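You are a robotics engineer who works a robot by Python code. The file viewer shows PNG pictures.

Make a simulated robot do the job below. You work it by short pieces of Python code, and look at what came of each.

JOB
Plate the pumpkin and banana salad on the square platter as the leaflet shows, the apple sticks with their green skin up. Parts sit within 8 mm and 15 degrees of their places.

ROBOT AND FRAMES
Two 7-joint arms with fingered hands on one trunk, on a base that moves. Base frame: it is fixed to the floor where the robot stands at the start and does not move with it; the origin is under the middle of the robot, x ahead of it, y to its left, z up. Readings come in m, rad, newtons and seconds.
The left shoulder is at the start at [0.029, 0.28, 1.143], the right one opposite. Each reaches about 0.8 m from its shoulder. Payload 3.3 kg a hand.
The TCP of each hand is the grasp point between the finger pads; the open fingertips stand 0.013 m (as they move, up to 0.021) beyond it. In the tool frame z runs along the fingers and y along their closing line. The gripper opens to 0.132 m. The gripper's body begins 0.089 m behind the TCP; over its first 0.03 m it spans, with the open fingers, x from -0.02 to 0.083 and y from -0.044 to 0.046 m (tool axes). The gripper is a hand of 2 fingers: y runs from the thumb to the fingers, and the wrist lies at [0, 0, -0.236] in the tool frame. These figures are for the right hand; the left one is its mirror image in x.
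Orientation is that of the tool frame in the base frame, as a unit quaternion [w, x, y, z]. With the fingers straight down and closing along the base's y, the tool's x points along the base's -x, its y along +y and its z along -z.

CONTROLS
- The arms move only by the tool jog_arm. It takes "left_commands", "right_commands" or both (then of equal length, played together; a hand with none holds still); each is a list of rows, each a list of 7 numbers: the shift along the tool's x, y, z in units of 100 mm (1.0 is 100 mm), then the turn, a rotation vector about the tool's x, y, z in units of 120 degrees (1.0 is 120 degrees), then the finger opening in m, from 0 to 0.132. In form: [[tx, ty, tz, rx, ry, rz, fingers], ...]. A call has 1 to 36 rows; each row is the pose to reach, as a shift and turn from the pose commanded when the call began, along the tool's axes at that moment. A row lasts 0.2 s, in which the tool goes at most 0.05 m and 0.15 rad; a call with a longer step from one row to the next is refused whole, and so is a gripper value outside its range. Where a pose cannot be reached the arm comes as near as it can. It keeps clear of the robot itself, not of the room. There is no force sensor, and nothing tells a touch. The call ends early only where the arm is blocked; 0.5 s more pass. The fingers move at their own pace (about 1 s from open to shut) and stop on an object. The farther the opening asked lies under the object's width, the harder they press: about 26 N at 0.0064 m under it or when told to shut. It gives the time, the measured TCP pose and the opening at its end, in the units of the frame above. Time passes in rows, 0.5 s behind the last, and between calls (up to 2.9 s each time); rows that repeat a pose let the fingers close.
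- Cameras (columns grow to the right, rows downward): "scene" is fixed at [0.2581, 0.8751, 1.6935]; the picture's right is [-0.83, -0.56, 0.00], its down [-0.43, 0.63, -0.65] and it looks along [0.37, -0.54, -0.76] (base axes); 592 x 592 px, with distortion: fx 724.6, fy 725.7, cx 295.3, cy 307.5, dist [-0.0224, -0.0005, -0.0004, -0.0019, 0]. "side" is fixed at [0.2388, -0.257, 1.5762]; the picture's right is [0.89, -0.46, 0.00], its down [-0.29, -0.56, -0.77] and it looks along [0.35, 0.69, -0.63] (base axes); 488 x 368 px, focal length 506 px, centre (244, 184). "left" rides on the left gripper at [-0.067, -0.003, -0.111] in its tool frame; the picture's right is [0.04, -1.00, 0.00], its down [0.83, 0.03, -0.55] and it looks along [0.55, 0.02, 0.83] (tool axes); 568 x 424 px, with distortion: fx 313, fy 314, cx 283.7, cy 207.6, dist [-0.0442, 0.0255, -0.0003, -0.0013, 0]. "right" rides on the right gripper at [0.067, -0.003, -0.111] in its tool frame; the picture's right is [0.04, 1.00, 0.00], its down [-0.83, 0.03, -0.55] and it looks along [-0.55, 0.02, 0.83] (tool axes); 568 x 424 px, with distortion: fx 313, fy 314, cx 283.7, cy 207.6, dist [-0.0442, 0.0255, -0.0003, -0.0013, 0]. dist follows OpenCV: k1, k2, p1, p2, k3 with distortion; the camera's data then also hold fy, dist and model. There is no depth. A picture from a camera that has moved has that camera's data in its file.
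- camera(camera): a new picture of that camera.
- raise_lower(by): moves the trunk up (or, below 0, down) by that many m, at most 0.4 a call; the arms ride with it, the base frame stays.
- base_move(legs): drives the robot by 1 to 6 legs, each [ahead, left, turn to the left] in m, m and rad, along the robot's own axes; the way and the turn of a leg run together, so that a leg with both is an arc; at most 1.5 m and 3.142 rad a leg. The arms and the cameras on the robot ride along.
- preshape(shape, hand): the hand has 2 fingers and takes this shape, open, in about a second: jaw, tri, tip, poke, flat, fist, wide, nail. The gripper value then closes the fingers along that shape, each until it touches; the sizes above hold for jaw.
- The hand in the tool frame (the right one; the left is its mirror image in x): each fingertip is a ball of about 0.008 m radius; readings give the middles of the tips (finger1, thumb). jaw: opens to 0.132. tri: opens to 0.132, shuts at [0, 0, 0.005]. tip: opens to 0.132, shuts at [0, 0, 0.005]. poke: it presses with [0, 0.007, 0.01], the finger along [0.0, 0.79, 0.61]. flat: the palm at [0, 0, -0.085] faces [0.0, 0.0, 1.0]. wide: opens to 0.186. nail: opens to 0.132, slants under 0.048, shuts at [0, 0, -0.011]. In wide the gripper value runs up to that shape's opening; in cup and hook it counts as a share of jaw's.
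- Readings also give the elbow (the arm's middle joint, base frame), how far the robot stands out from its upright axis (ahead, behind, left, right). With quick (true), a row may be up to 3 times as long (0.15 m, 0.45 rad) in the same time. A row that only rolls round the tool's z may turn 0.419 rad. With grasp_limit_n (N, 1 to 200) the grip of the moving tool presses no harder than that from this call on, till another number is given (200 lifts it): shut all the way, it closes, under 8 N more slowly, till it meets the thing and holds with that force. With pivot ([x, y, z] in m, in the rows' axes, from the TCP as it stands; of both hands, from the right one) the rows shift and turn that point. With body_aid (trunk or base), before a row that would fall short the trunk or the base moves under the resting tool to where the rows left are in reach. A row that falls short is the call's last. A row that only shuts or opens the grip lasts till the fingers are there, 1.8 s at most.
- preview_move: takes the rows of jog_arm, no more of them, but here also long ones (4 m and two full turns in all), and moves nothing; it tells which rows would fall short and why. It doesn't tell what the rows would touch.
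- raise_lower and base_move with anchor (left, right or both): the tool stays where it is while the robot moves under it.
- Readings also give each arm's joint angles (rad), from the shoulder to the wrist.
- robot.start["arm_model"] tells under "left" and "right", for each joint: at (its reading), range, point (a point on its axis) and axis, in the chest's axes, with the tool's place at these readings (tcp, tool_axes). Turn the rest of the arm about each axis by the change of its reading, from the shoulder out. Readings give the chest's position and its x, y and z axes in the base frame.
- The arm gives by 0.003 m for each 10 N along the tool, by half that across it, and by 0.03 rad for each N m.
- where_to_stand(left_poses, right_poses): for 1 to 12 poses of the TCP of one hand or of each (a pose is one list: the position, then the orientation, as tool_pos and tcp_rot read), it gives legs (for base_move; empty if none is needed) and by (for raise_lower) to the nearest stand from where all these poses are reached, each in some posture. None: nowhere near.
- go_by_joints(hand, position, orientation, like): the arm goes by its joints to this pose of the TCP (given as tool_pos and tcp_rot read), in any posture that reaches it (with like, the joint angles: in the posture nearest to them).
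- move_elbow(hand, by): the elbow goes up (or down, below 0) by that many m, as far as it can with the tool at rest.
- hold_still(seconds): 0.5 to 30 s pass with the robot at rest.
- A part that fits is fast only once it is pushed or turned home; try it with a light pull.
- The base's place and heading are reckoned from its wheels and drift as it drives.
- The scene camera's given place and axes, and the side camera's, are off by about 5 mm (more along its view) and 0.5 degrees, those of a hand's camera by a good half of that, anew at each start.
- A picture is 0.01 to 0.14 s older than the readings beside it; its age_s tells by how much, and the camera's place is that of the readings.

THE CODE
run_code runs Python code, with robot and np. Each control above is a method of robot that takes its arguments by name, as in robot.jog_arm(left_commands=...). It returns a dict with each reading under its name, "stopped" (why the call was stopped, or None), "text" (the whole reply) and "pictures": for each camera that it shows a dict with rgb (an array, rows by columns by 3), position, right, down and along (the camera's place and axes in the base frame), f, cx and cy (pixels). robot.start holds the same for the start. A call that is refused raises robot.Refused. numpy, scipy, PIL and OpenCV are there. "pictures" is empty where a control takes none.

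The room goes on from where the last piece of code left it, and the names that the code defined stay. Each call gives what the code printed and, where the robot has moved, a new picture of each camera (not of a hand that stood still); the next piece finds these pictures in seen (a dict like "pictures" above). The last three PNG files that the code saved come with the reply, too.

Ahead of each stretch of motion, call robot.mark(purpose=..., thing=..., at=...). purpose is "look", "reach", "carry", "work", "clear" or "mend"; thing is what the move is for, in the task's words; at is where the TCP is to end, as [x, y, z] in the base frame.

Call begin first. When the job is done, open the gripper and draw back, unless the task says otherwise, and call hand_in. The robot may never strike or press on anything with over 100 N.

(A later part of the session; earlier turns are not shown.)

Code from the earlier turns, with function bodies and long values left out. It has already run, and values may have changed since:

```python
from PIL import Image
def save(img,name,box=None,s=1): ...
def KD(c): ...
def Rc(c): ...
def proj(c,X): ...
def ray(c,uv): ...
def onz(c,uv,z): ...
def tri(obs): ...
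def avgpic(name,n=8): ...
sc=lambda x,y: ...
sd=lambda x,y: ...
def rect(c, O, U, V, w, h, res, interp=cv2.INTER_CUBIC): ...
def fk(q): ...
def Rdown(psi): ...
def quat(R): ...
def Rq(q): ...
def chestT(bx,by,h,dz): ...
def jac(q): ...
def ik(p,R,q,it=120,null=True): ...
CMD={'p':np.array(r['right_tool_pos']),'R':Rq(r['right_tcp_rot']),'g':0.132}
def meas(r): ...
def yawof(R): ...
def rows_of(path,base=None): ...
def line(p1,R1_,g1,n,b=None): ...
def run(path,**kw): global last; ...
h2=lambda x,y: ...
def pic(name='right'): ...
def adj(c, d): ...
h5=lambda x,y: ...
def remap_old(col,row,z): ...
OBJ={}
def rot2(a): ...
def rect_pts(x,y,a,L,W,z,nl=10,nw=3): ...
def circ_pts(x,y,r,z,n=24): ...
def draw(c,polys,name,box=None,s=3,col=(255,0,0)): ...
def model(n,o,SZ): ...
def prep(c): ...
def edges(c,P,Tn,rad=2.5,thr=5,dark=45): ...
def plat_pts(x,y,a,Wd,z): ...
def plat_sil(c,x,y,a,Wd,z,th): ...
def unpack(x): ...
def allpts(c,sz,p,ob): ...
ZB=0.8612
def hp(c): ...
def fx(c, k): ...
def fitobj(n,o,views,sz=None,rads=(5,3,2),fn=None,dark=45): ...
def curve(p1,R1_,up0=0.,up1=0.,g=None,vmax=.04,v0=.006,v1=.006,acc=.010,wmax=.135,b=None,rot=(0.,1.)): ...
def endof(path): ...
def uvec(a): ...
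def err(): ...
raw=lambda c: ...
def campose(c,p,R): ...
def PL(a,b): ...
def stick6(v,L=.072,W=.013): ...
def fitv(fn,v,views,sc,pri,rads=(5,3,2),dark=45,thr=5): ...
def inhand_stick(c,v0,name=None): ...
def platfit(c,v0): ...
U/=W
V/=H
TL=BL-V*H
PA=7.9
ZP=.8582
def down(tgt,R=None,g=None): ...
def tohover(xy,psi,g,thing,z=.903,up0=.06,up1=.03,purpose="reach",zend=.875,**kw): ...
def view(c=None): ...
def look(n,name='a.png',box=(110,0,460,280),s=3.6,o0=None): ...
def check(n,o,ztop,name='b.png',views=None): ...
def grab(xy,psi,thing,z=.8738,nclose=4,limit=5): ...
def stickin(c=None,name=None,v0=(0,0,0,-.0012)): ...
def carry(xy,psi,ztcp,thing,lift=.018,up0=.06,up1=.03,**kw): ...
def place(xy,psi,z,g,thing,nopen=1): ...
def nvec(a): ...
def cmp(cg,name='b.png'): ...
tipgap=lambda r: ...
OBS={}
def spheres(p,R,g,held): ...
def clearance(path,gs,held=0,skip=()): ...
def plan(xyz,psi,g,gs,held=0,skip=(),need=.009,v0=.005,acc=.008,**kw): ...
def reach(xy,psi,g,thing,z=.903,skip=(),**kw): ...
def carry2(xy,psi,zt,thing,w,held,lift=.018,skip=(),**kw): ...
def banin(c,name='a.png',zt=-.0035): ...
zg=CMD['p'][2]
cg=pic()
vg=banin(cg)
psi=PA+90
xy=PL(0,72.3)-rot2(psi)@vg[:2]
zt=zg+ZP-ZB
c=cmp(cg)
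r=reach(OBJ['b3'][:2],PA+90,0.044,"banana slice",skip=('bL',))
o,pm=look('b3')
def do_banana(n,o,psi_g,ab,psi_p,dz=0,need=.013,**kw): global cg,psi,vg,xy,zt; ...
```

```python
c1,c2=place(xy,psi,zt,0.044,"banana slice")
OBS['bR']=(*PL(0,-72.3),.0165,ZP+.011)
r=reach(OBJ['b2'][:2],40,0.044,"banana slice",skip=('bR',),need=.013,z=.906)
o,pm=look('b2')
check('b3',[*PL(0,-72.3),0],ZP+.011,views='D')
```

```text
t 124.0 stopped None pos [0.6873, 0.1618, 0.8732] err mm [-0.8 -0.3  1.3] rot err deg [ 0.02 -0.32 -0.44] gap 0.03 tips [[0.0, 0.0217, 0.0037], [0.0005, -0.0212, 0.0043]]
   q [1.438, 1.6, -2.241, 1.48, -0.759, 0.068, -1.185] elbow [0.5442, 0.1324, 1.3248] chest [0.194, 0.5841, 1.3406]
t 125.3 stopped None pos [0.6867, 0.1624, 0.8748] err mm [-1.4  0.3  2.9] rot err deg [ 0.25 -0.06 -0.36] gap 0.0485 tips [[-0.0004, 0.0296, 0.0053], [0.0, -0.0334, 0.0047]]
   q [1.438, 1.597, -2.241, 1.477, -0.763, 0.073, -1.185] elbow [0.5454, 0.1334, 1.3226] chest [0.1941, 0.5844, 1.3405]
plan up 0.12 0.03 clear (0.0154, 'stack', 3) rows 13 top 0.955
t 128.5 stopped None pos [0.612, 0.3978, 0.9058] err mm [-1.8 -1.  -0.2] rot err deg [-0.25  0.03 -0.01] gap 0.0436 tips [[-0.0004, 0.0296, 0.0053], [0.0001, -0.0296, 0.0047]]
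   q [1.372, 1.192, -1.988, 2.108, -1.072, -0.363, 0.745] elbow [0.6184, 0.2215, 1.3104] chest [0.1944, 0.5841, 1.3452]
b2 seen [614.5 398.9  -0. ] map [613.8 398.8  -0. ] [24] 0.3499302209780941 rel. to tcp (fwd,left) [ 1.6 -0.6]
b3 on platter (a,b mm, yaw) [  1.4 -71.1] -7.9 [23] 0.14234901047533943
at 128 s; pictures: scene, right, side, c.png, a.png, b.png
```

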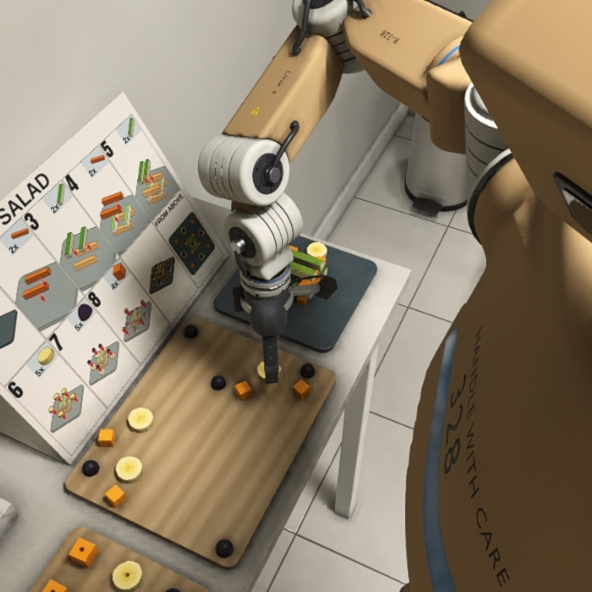

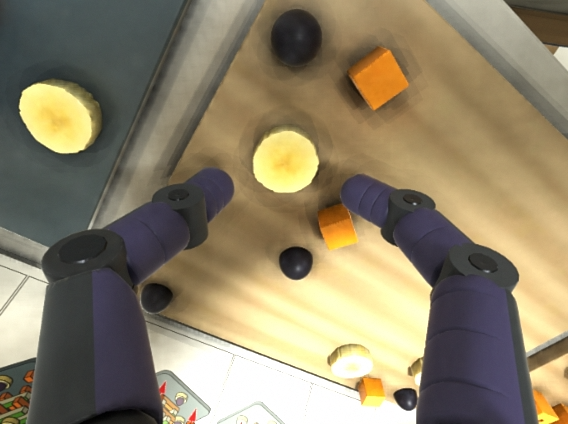

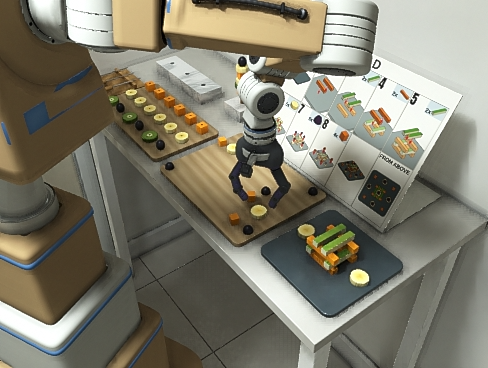

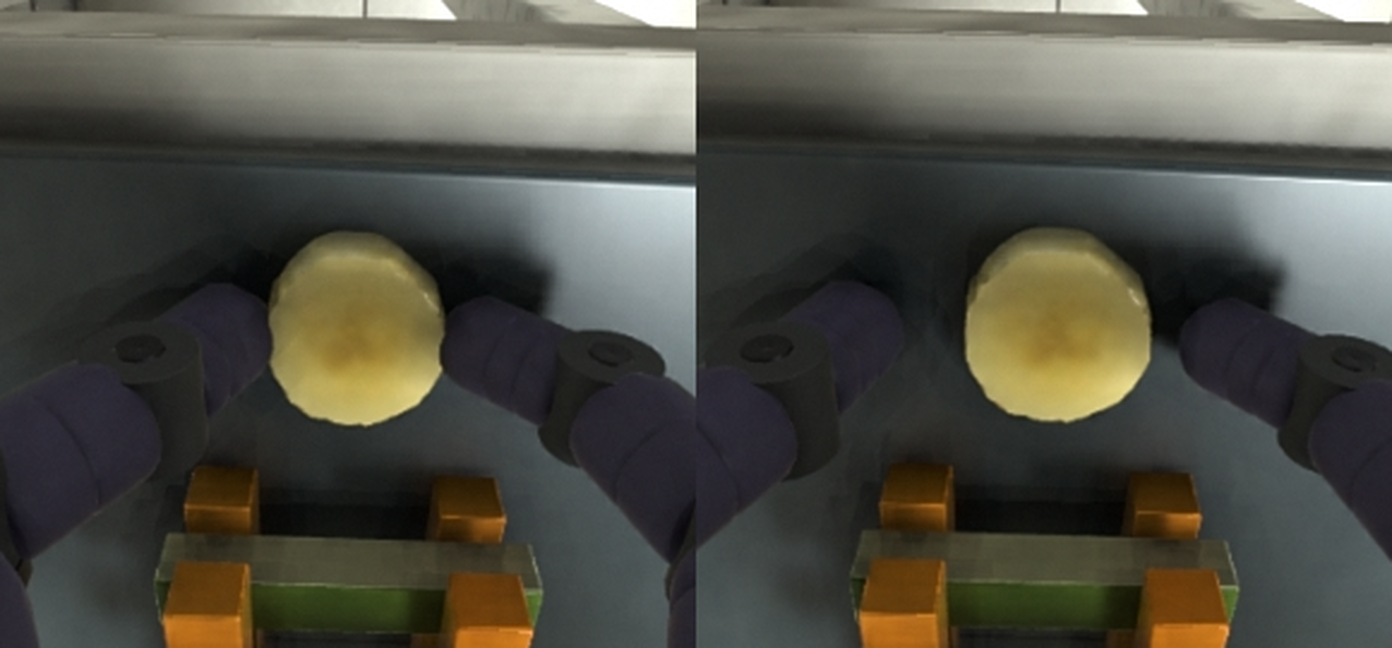

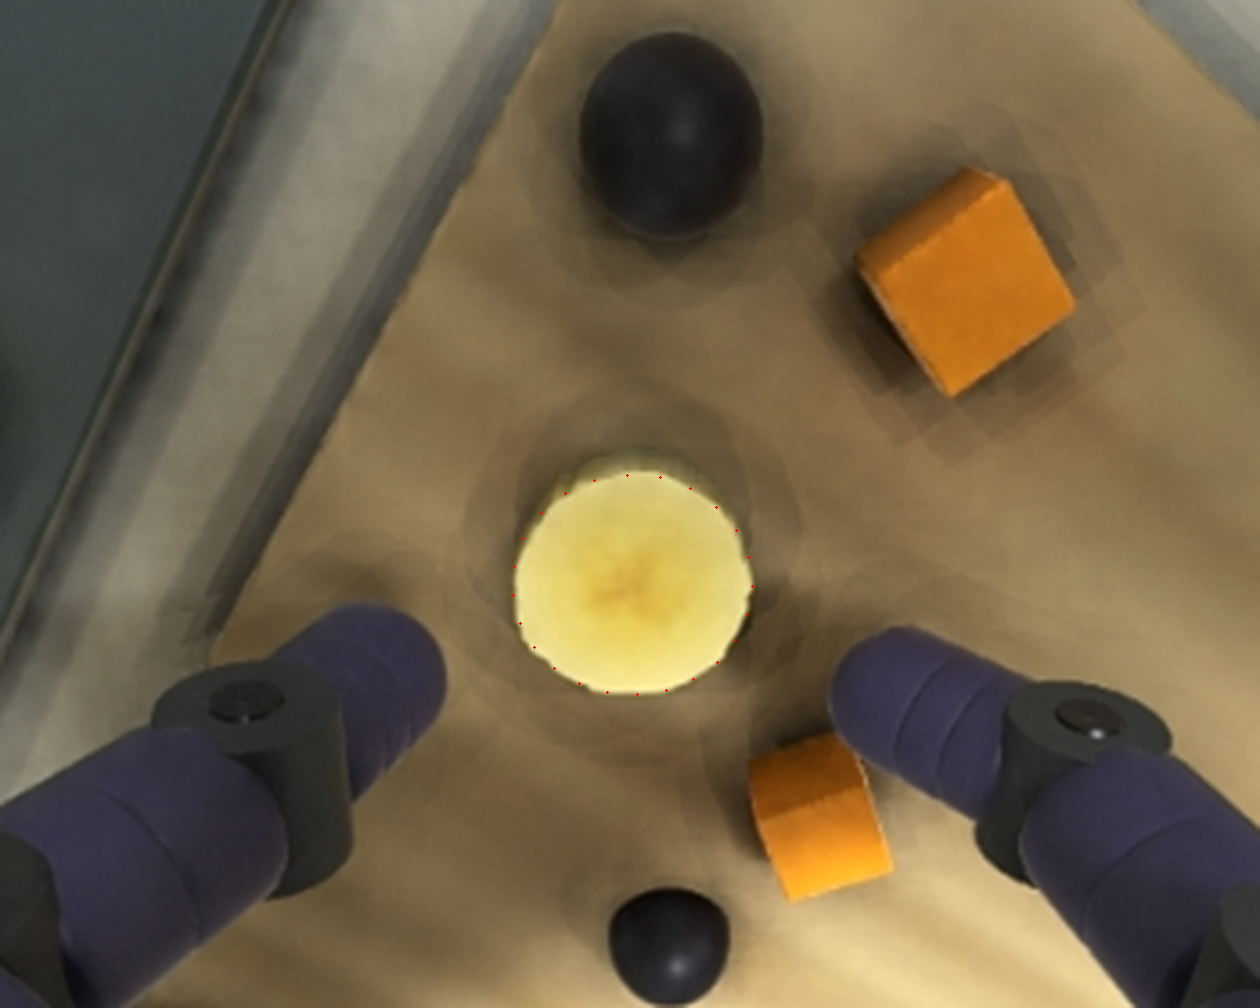

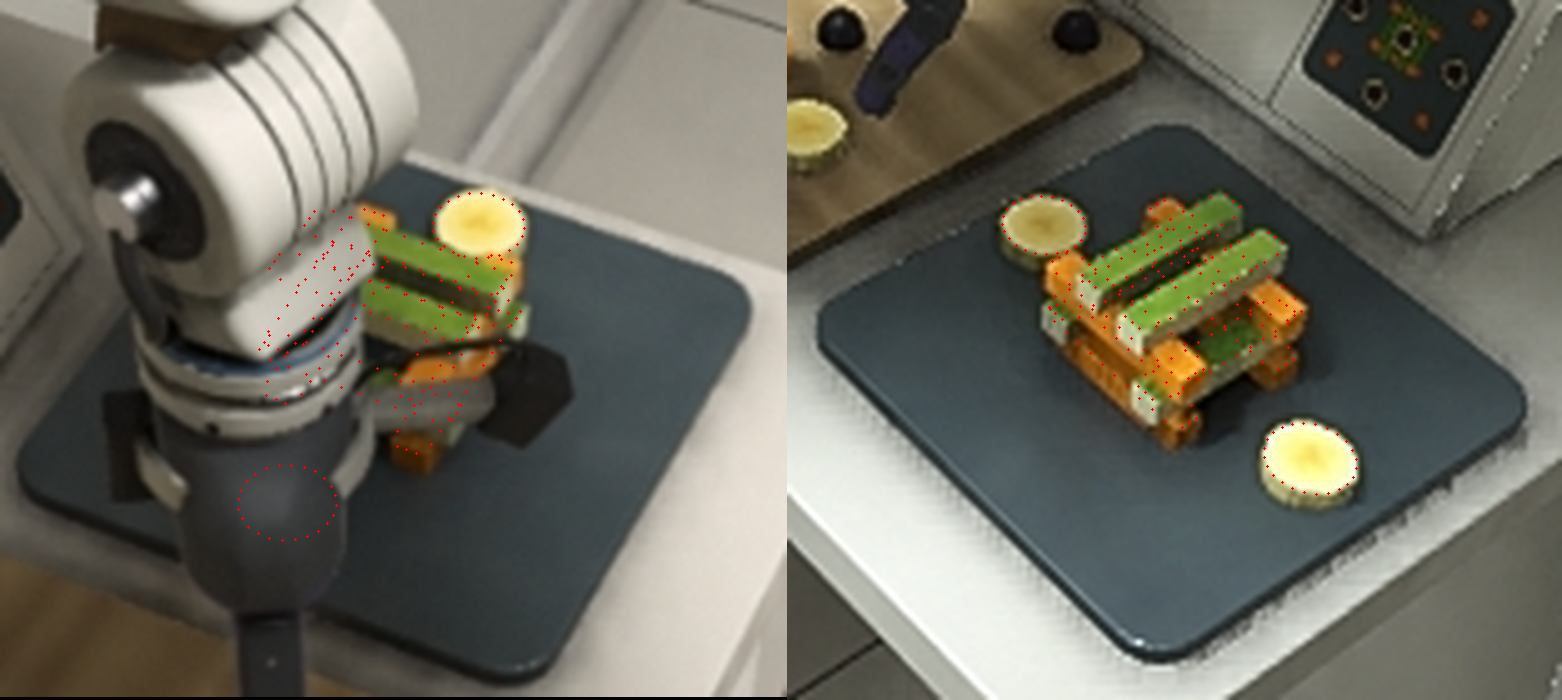

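```python
do_banana('b2',o,40,(-72.3,0),PA)
```

```text
t 131.0 stopped None pos [0.6144, 0.3978, 0.8757] err mm [-0.6 -0.4  2.3] rot err deg [-0.22 -0.08 -0.23] gap 0.03 tips [[0.0, 0.0227, 0.0036], [0.0, -0.0209, 0.0041]]
   q [1.281, 1.15, -2.0, 2.009, -0.967, -0.391, 0.677] elbow [0.6219, 0.2288, 1.2934] chest [0.1939, 0.5843, 1.3452]
in hand [ 0.544  1.102 -3.98 ] [38] 0.9
tipgap 0.0276
plan up 0.05 0.06 clear (0.0134, 'stack', 7) rows 11 top 0.93
t 134.4 stopped None pos [0.6054, 0.2256, 0.8892] err mm [-0.5  1.9 -0.7] rot err deg [0.33 0.14 0.12] gap 0.03 tips [[0.0, 0.0227, 0.0036], [0.0, -0.0209, 0.0041]]
   q [1.278, 1.733, -2.068, 1.984, -0.806, -0.243, 0.606] elbow [0.5122, 0.1095, 1.3373] chest [0.1946, 0.583, 1.3409]
tipgap 0.0276
at 134 s; pictures: scene, right, side, a.png, b.png
```

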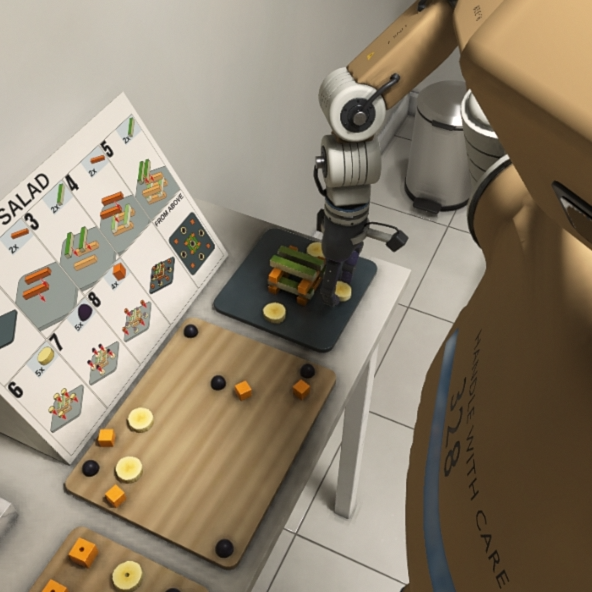

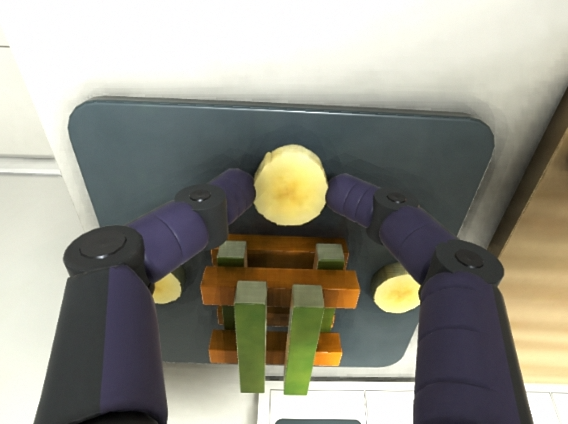

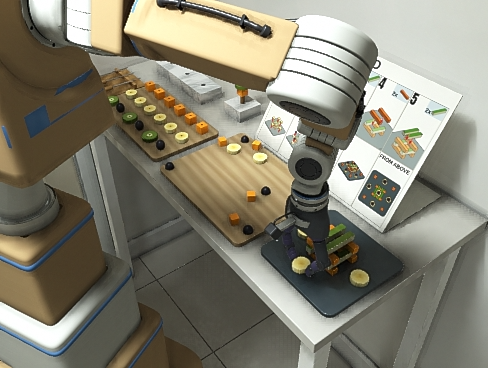

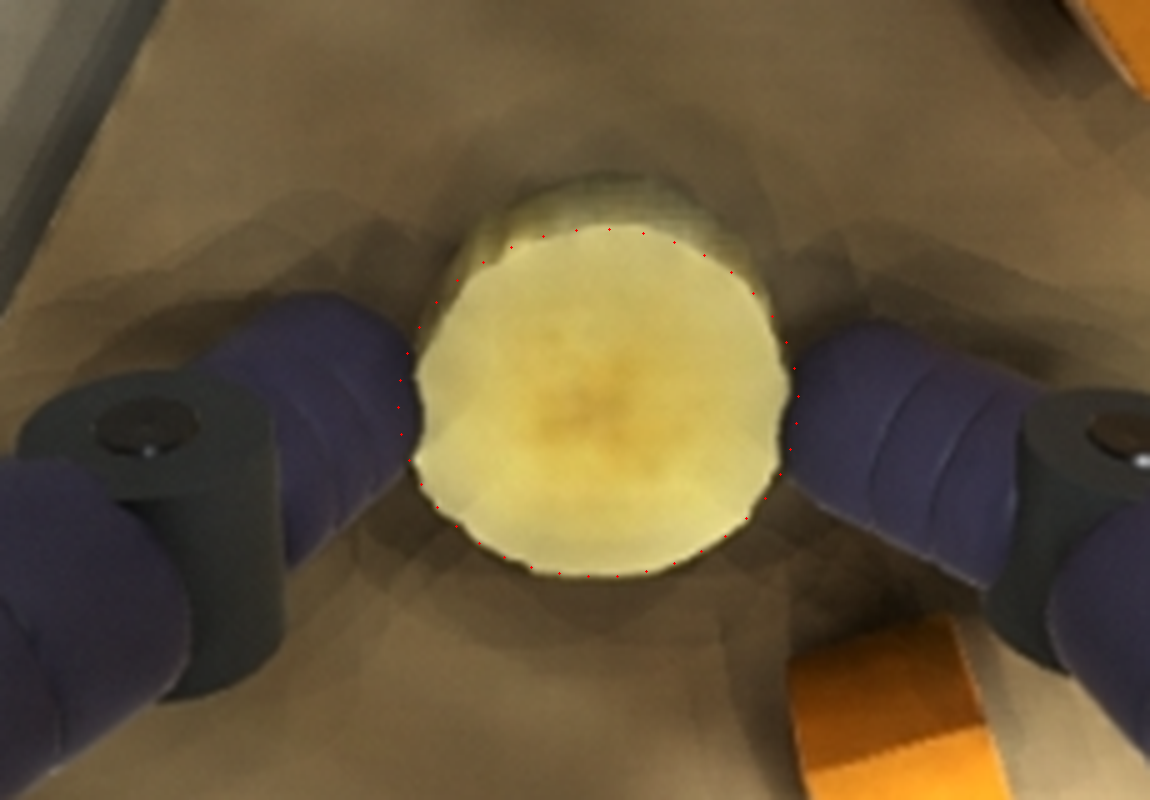

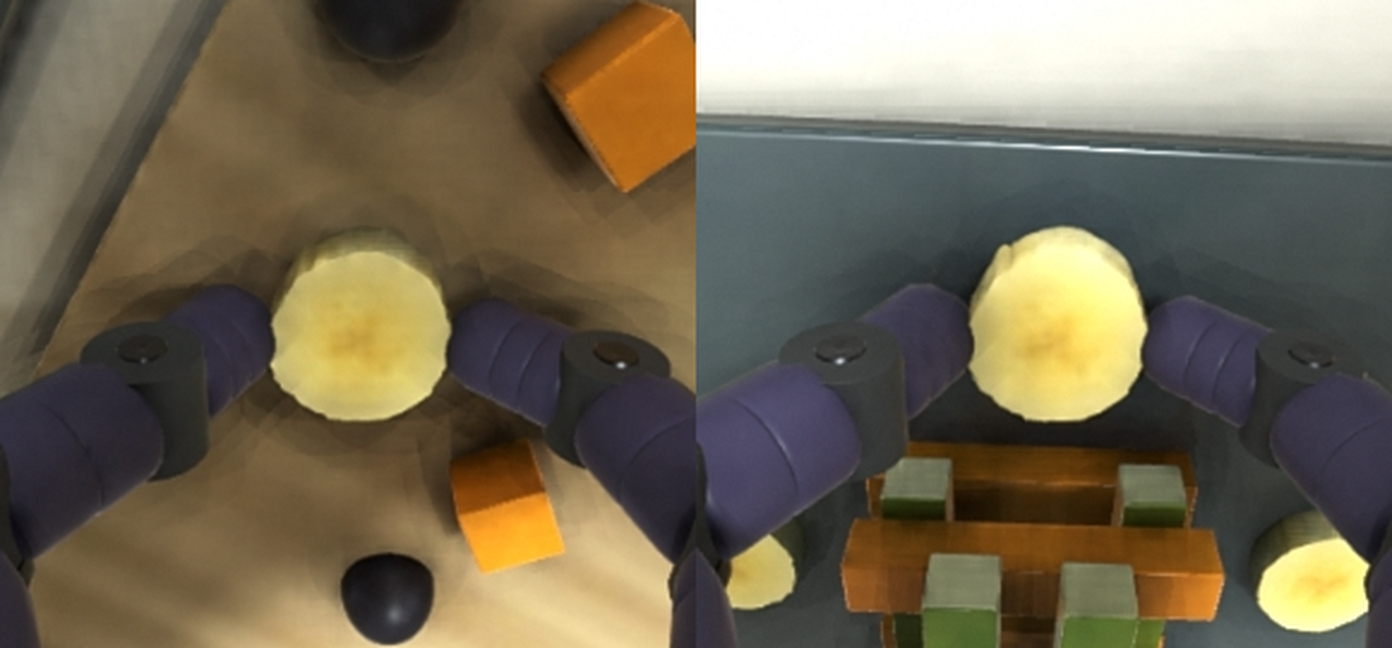

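```python
c1,c2=place(xy,psi,zt,0.044,"banana slice")
OBS['bN']=(*PL(-72.3,0),.0165,ZP+.011)
r=reach(OBJ['b4'][:2],18,0.044,"banana slice",skip=('bN',),need=.012,z=.906)
o,pm=look('b4')
check('b2',[*PL(-72.3,0),0],ZP+.011,views='D')
```

```text
t 135.4 stopped None pos [0.6055, 0.225, 0.8737] err mm [-0.4  1.3  1.8] rot err deg [0.   0.   0.12] gap 0.03 tips [[0.0, 0.0227, 0.0036], [0.0001, -0.0198, 0.0036]]
   q [1.244, 1.682, -2.117, 1.937, -0.721, -0.244, 0.6] elbow [0.5265, 0.1166, 1.3326] chest [0.1941, 0.5834, 1.341]
t 136.7 stopped None pos [0.6054, 0.2255, 0.8738] err mm [-0.5  1.8  1.9] rot err deg [ 0.24 -0.1   0.01] gap 0.0495 tips [[-0.0001, 0.0324, 0.0046], [-0.0002, -0.0317, 0.0036]]
   q [1.246, 1.682, -2.117, 1.937, -0.721, -0.243, 0.6] elbow [0.5265, 0.1166, 1.3326] chest [0.1941, 0.5835, 1.341]
plan up 0.1 0.03 clear (0.015, 'stack', 4) rows 14 top 0.944
t 140.7 stopped None pos [0.7064, 0.5583, 0.9079] err mm [-0.9 -0.   1.9] rot err deg [ 0.08  0.24 -0.28] gap 0.0433 tips [[-0.0007, 0.0301, 0.0064], [0.0005, -0.0295, 0.0042]]
   q [1.386, 0.646, -1.806, 1.419, -1.201, -0.094, 1.07] elbow [0.6525, 0.3776, 1.2891] chest [0.1939, 0.5854, 1.3423]
b4 seen [708.7 557.7  -0. ] map [707.3 558.3  -0. ] [24] 0.4459829556204228 rel. to tcp (fwd,left) [ 1.5 -1.2]
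b2 on platter (a,b mm, yaw) [-71.7   1.1] -7.9 [22] 0.10916776947687674
at 141 s; pictures: scene, right, side, c.png, a.png, b.png
```

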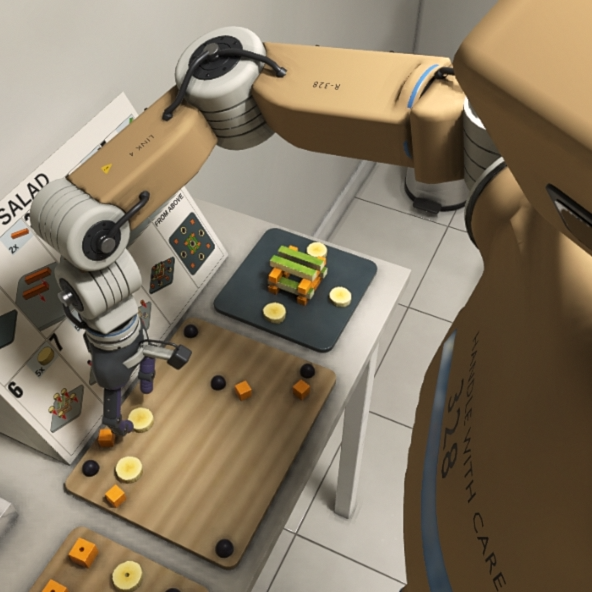

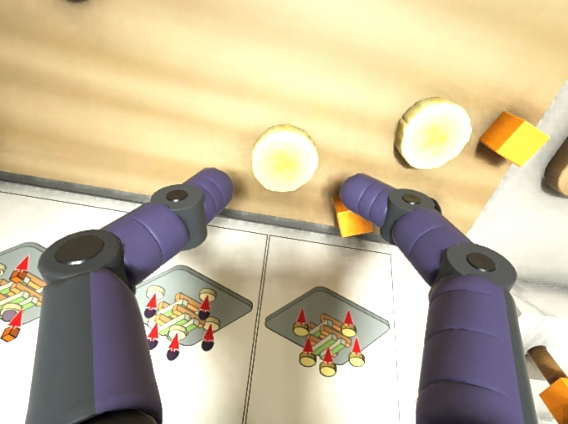

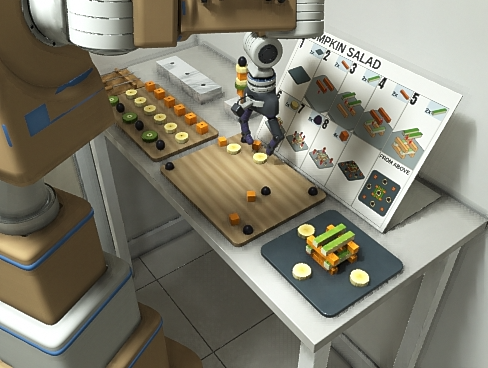

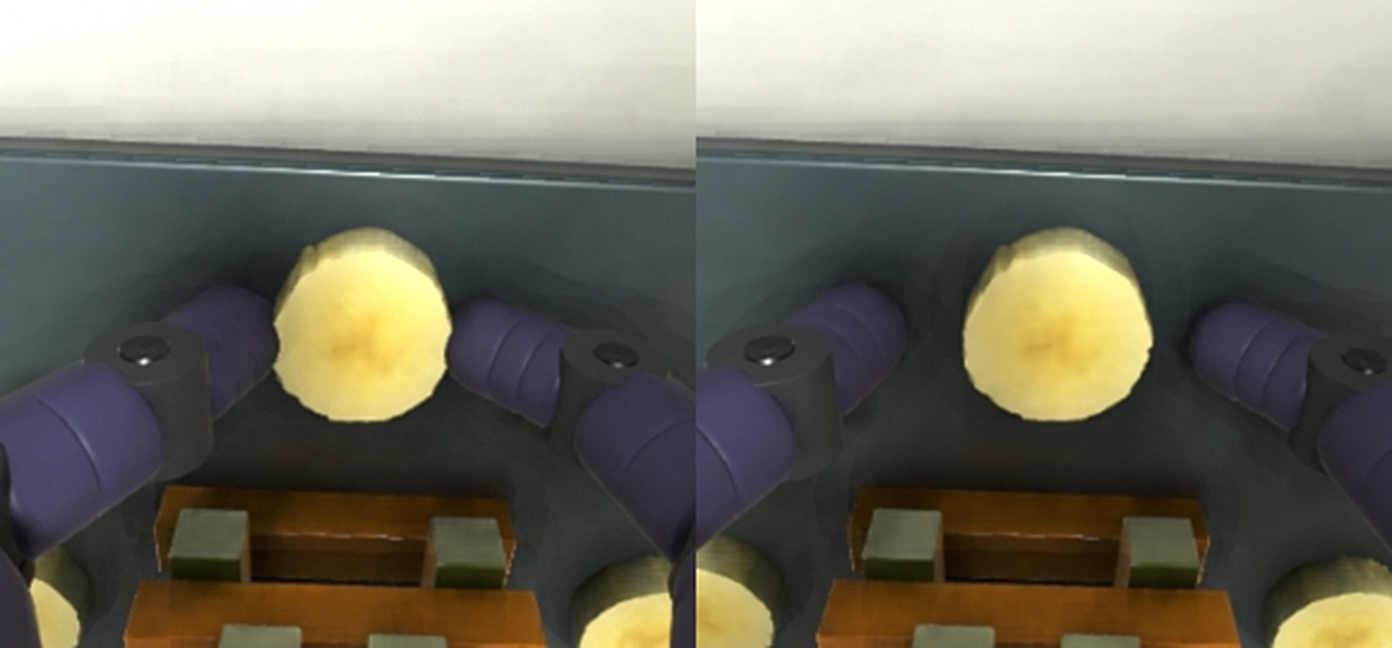

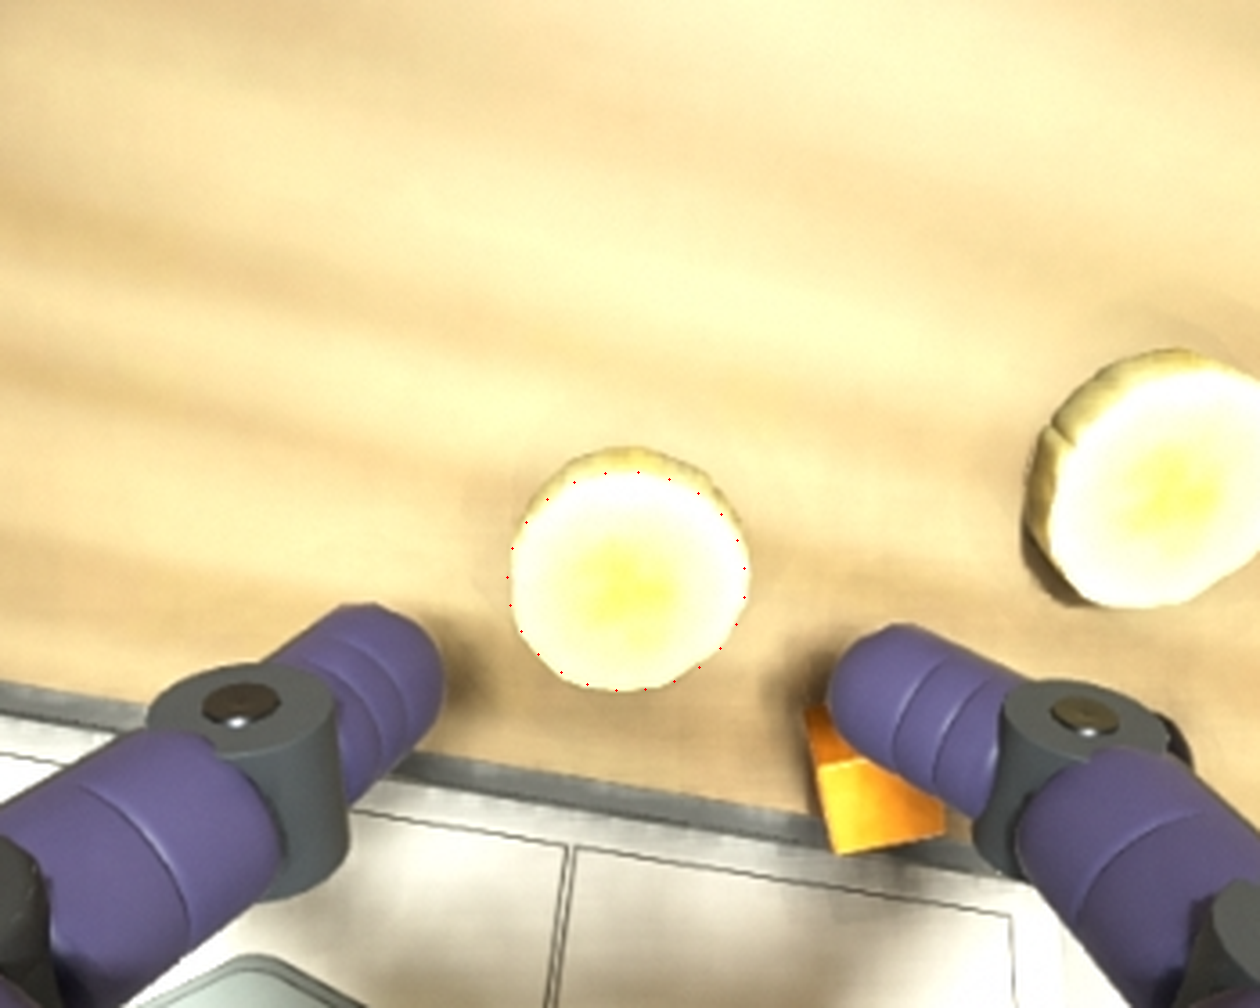

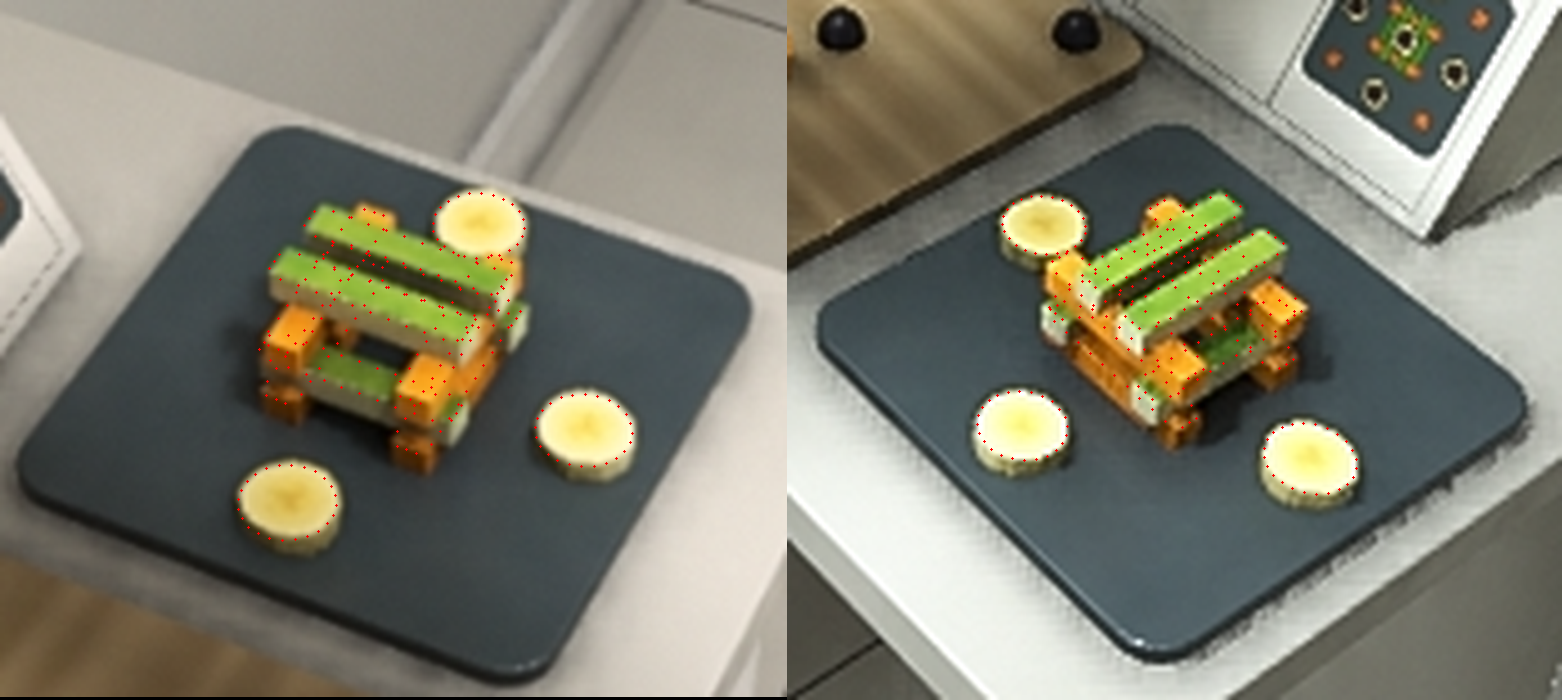

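```python
Lf=view()[0]
Image.fromarray(rect(Lf,TL+U*.0+V*.155,U,V,.25,.135,.00017)).save('d.png')
do_banana('b4',o+[-.0005,0,0],18,(72.3,0),PA)
```

```text
t 143.5 stopped None pos [0.7082, 0.5596, 0.8756] err mm [-0.5  2.6  2.2] rot err deg [ 0.11  0.02 -0.17] gap 0.0298 tips [[-0.0004, 0.0235, 0.0049], [-0.0006, -0.021, 0.0041]]
   q [1.319, 0.609, -1.826, 1.319, -1.129, -0.106, 1.009] elbow [0.6514, 0.383, 1.2708] chest [0.1938, 0.5843, 1.3412]
in hand [-0.079  1.918 -4.293] [38] 0.57
tipgap 0.028499999999999998
plan up 0.05 0.03 clear (0.0164, 'c3', 1) rows 14 top 0.915
t 147.3 stopped None pos [0.7479, 0.2425, 0.8898] err mm [-1.6 -0.7 -0.1] rot err deg [-0.34 -0.02 -0.1 ] gap 0.0288 tips [[-0.0004, 0.0227, 0.0055], [0.0006, -0.02, 0.0045]]
   q [1.257, 1.37, -1.857, 1.367, -0.974, 0.049, 0.492] elbow [0.5903, 0.1821, 1.3103] chest [0.1949, 0.5835, 1.3421]
tipgap 0.0267
at 147 s; pictures: scene, right, side, d.png, a.png, b.png
```

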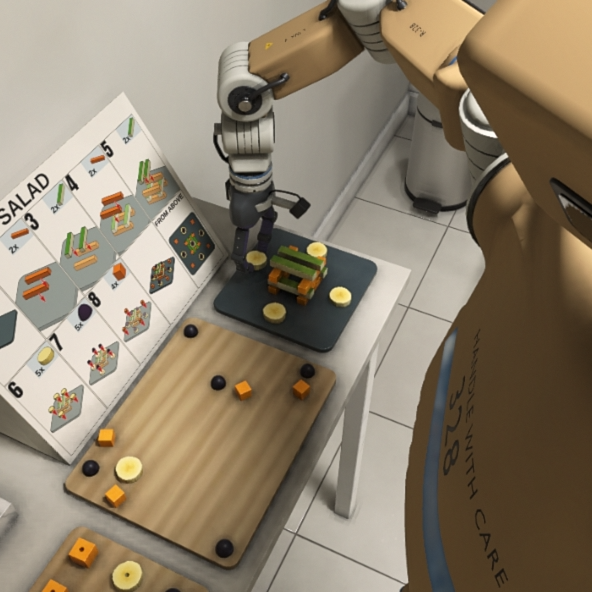

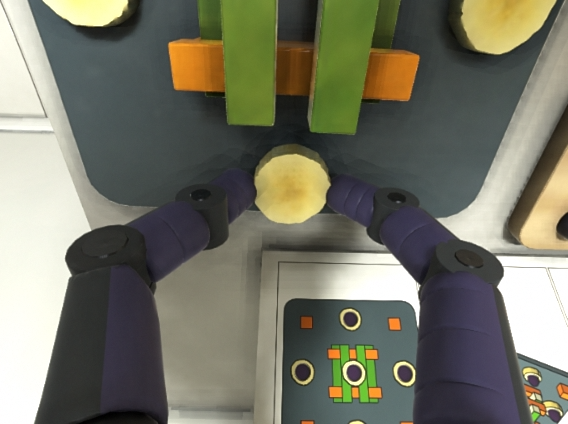

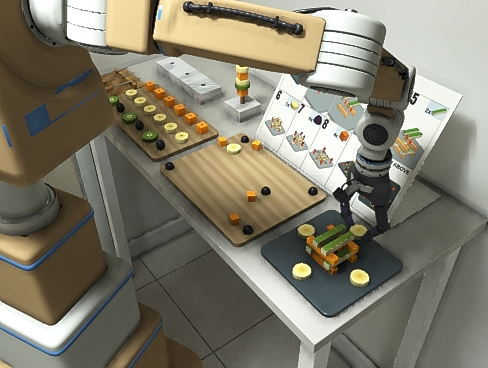

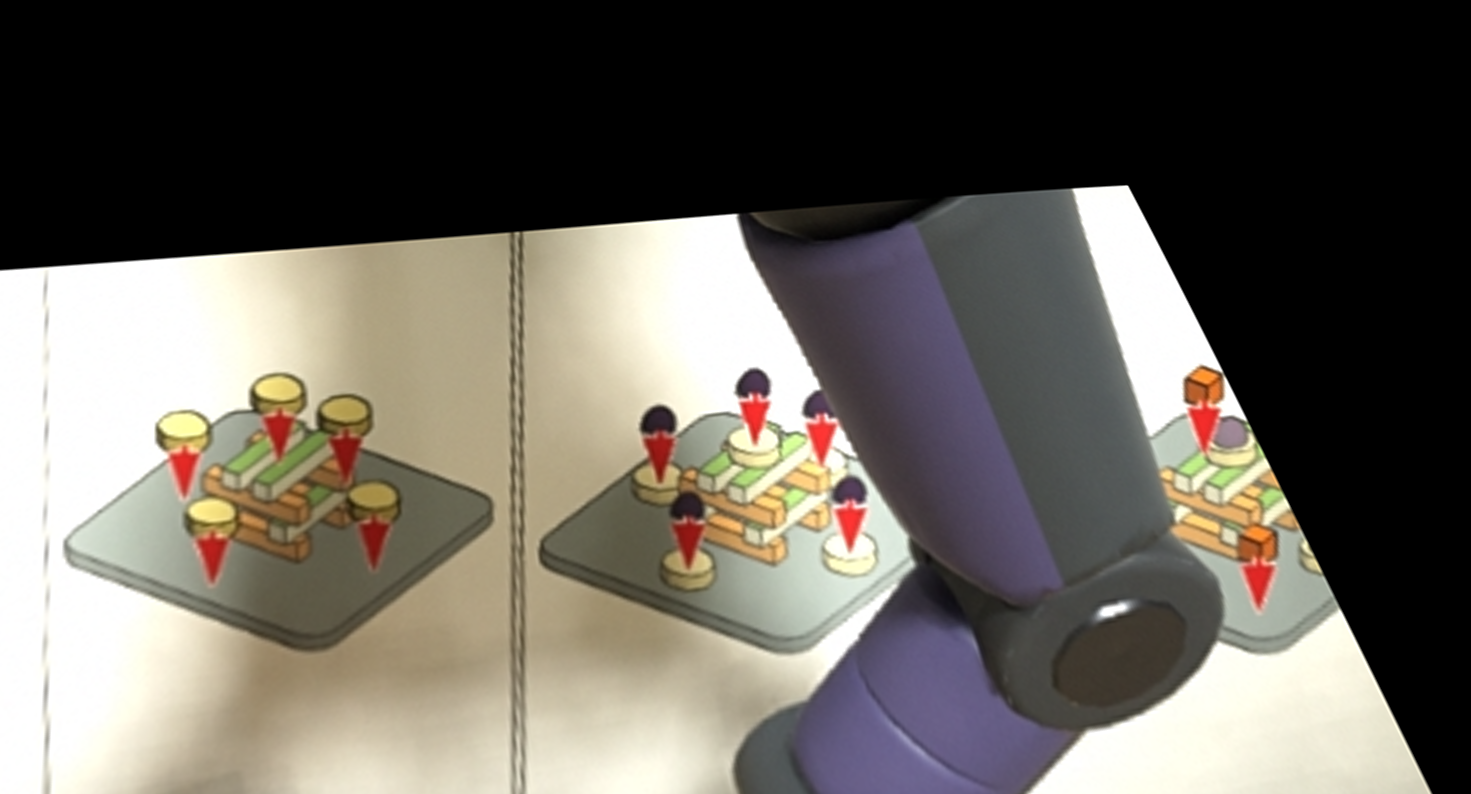

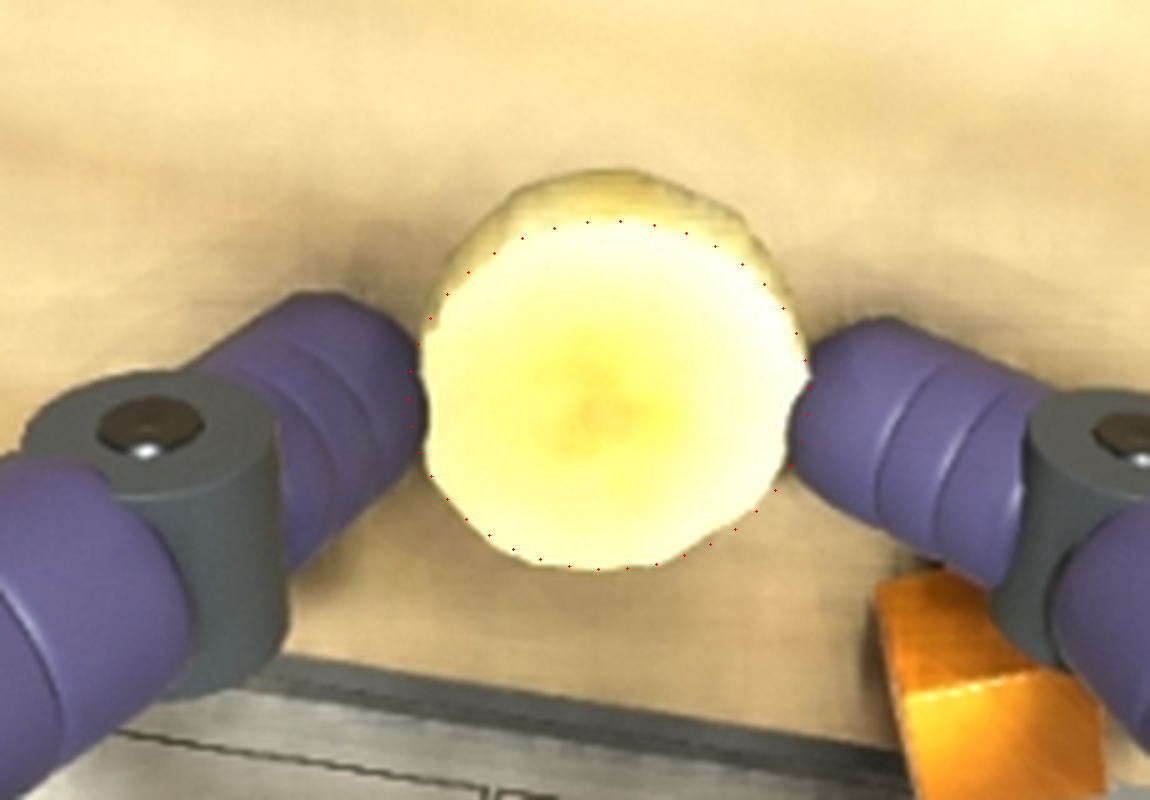

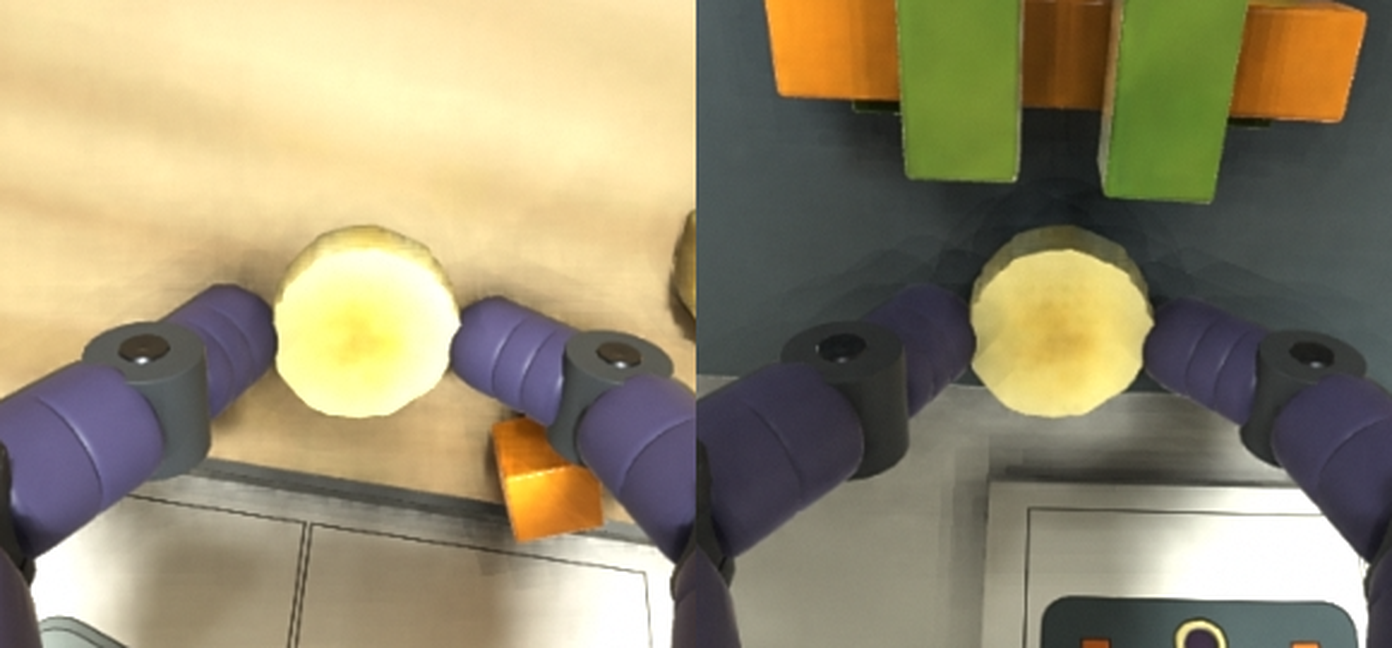

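```python
c1,c2=place(xy+[.0005,0],psi,zt,0.044,"banana slice")
OBS['bF']=(*PL(72.3,0),.0165,ZP+.011)
r=reach(OBJ['b5'][:2],-20,0.044,"banana slice",skip=('bF',),need=.012,z=.906)
o,pm=look('b5')
check('b4',[*PL(72.3,0),0],ZP+.011,views='D')
```

```text
t 148.3 stopped None pos [0.7487, 0.2424, 0.8741] err mm [-1.3 -0.8  2.2] rot err deg [-0.11 -0.12 -0.1 ] gap 0.0292 tips [[-0.0004, 0.0227, 0.0055], [0.0, -0.0205, 0.0039]]
   q [1.272, 1.333, -1.963, 1.326, -0.883, 0.082, 0.511] elbow [0.5965, 0.1878, 1.3067] chest [0.194, 0.5833, 1.3428]
t 149.6 stopped None pos [0.7493, 0.2434, 0.8744] err mm [-0.7  0.2  2.5] rot err deg [ 0.02 -0.23  0.01] gap 0.0466 tips [[0.0004, 0.031, 0.0042], [0.0005, -0.0307, 0.0052]]
   q [1.272, 1.333, -1.963, 1.325, -0.881, 0.084, 0.508] elbow [0.5965, 0.1878, 1.3067] chest [0.1944, 0.5833, 1.3428]
plan up 0.05 0.03 clear (0.0174, 'c4', 14) rows 15 top 0.925
t 153.8 stopped None pos [0.67, 0.6203, 0.9063] err mm [-0.2 -0.3  0.3] rot err deg [ 0.    0.   -0.04] gap 0.0438 tips [[0.001, 0.0302, 0.0049], [0.0006, -0.0301, 0.0048]]
   q [1.351, 0.457, -1.749, 1.361, -1.257, -0.143, 1.855] elbow [0.6487, 0.4298, 1.2796] chest [0.1949, 0.5866, 1.3438]
b5 seen [671.4 620.2   0. ] map [670.2 620.6   0. ] [24] 0.4294271284616641 rel. to tcp (fwd,left) [1.3 0.2]
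b4 on platter (a,b mm, yaw) [73.2 -0.1] -7.9 [21] 0.17653503256924252
at 154 s; pictures: scene, right, side, c.png, a.png, b.png
```

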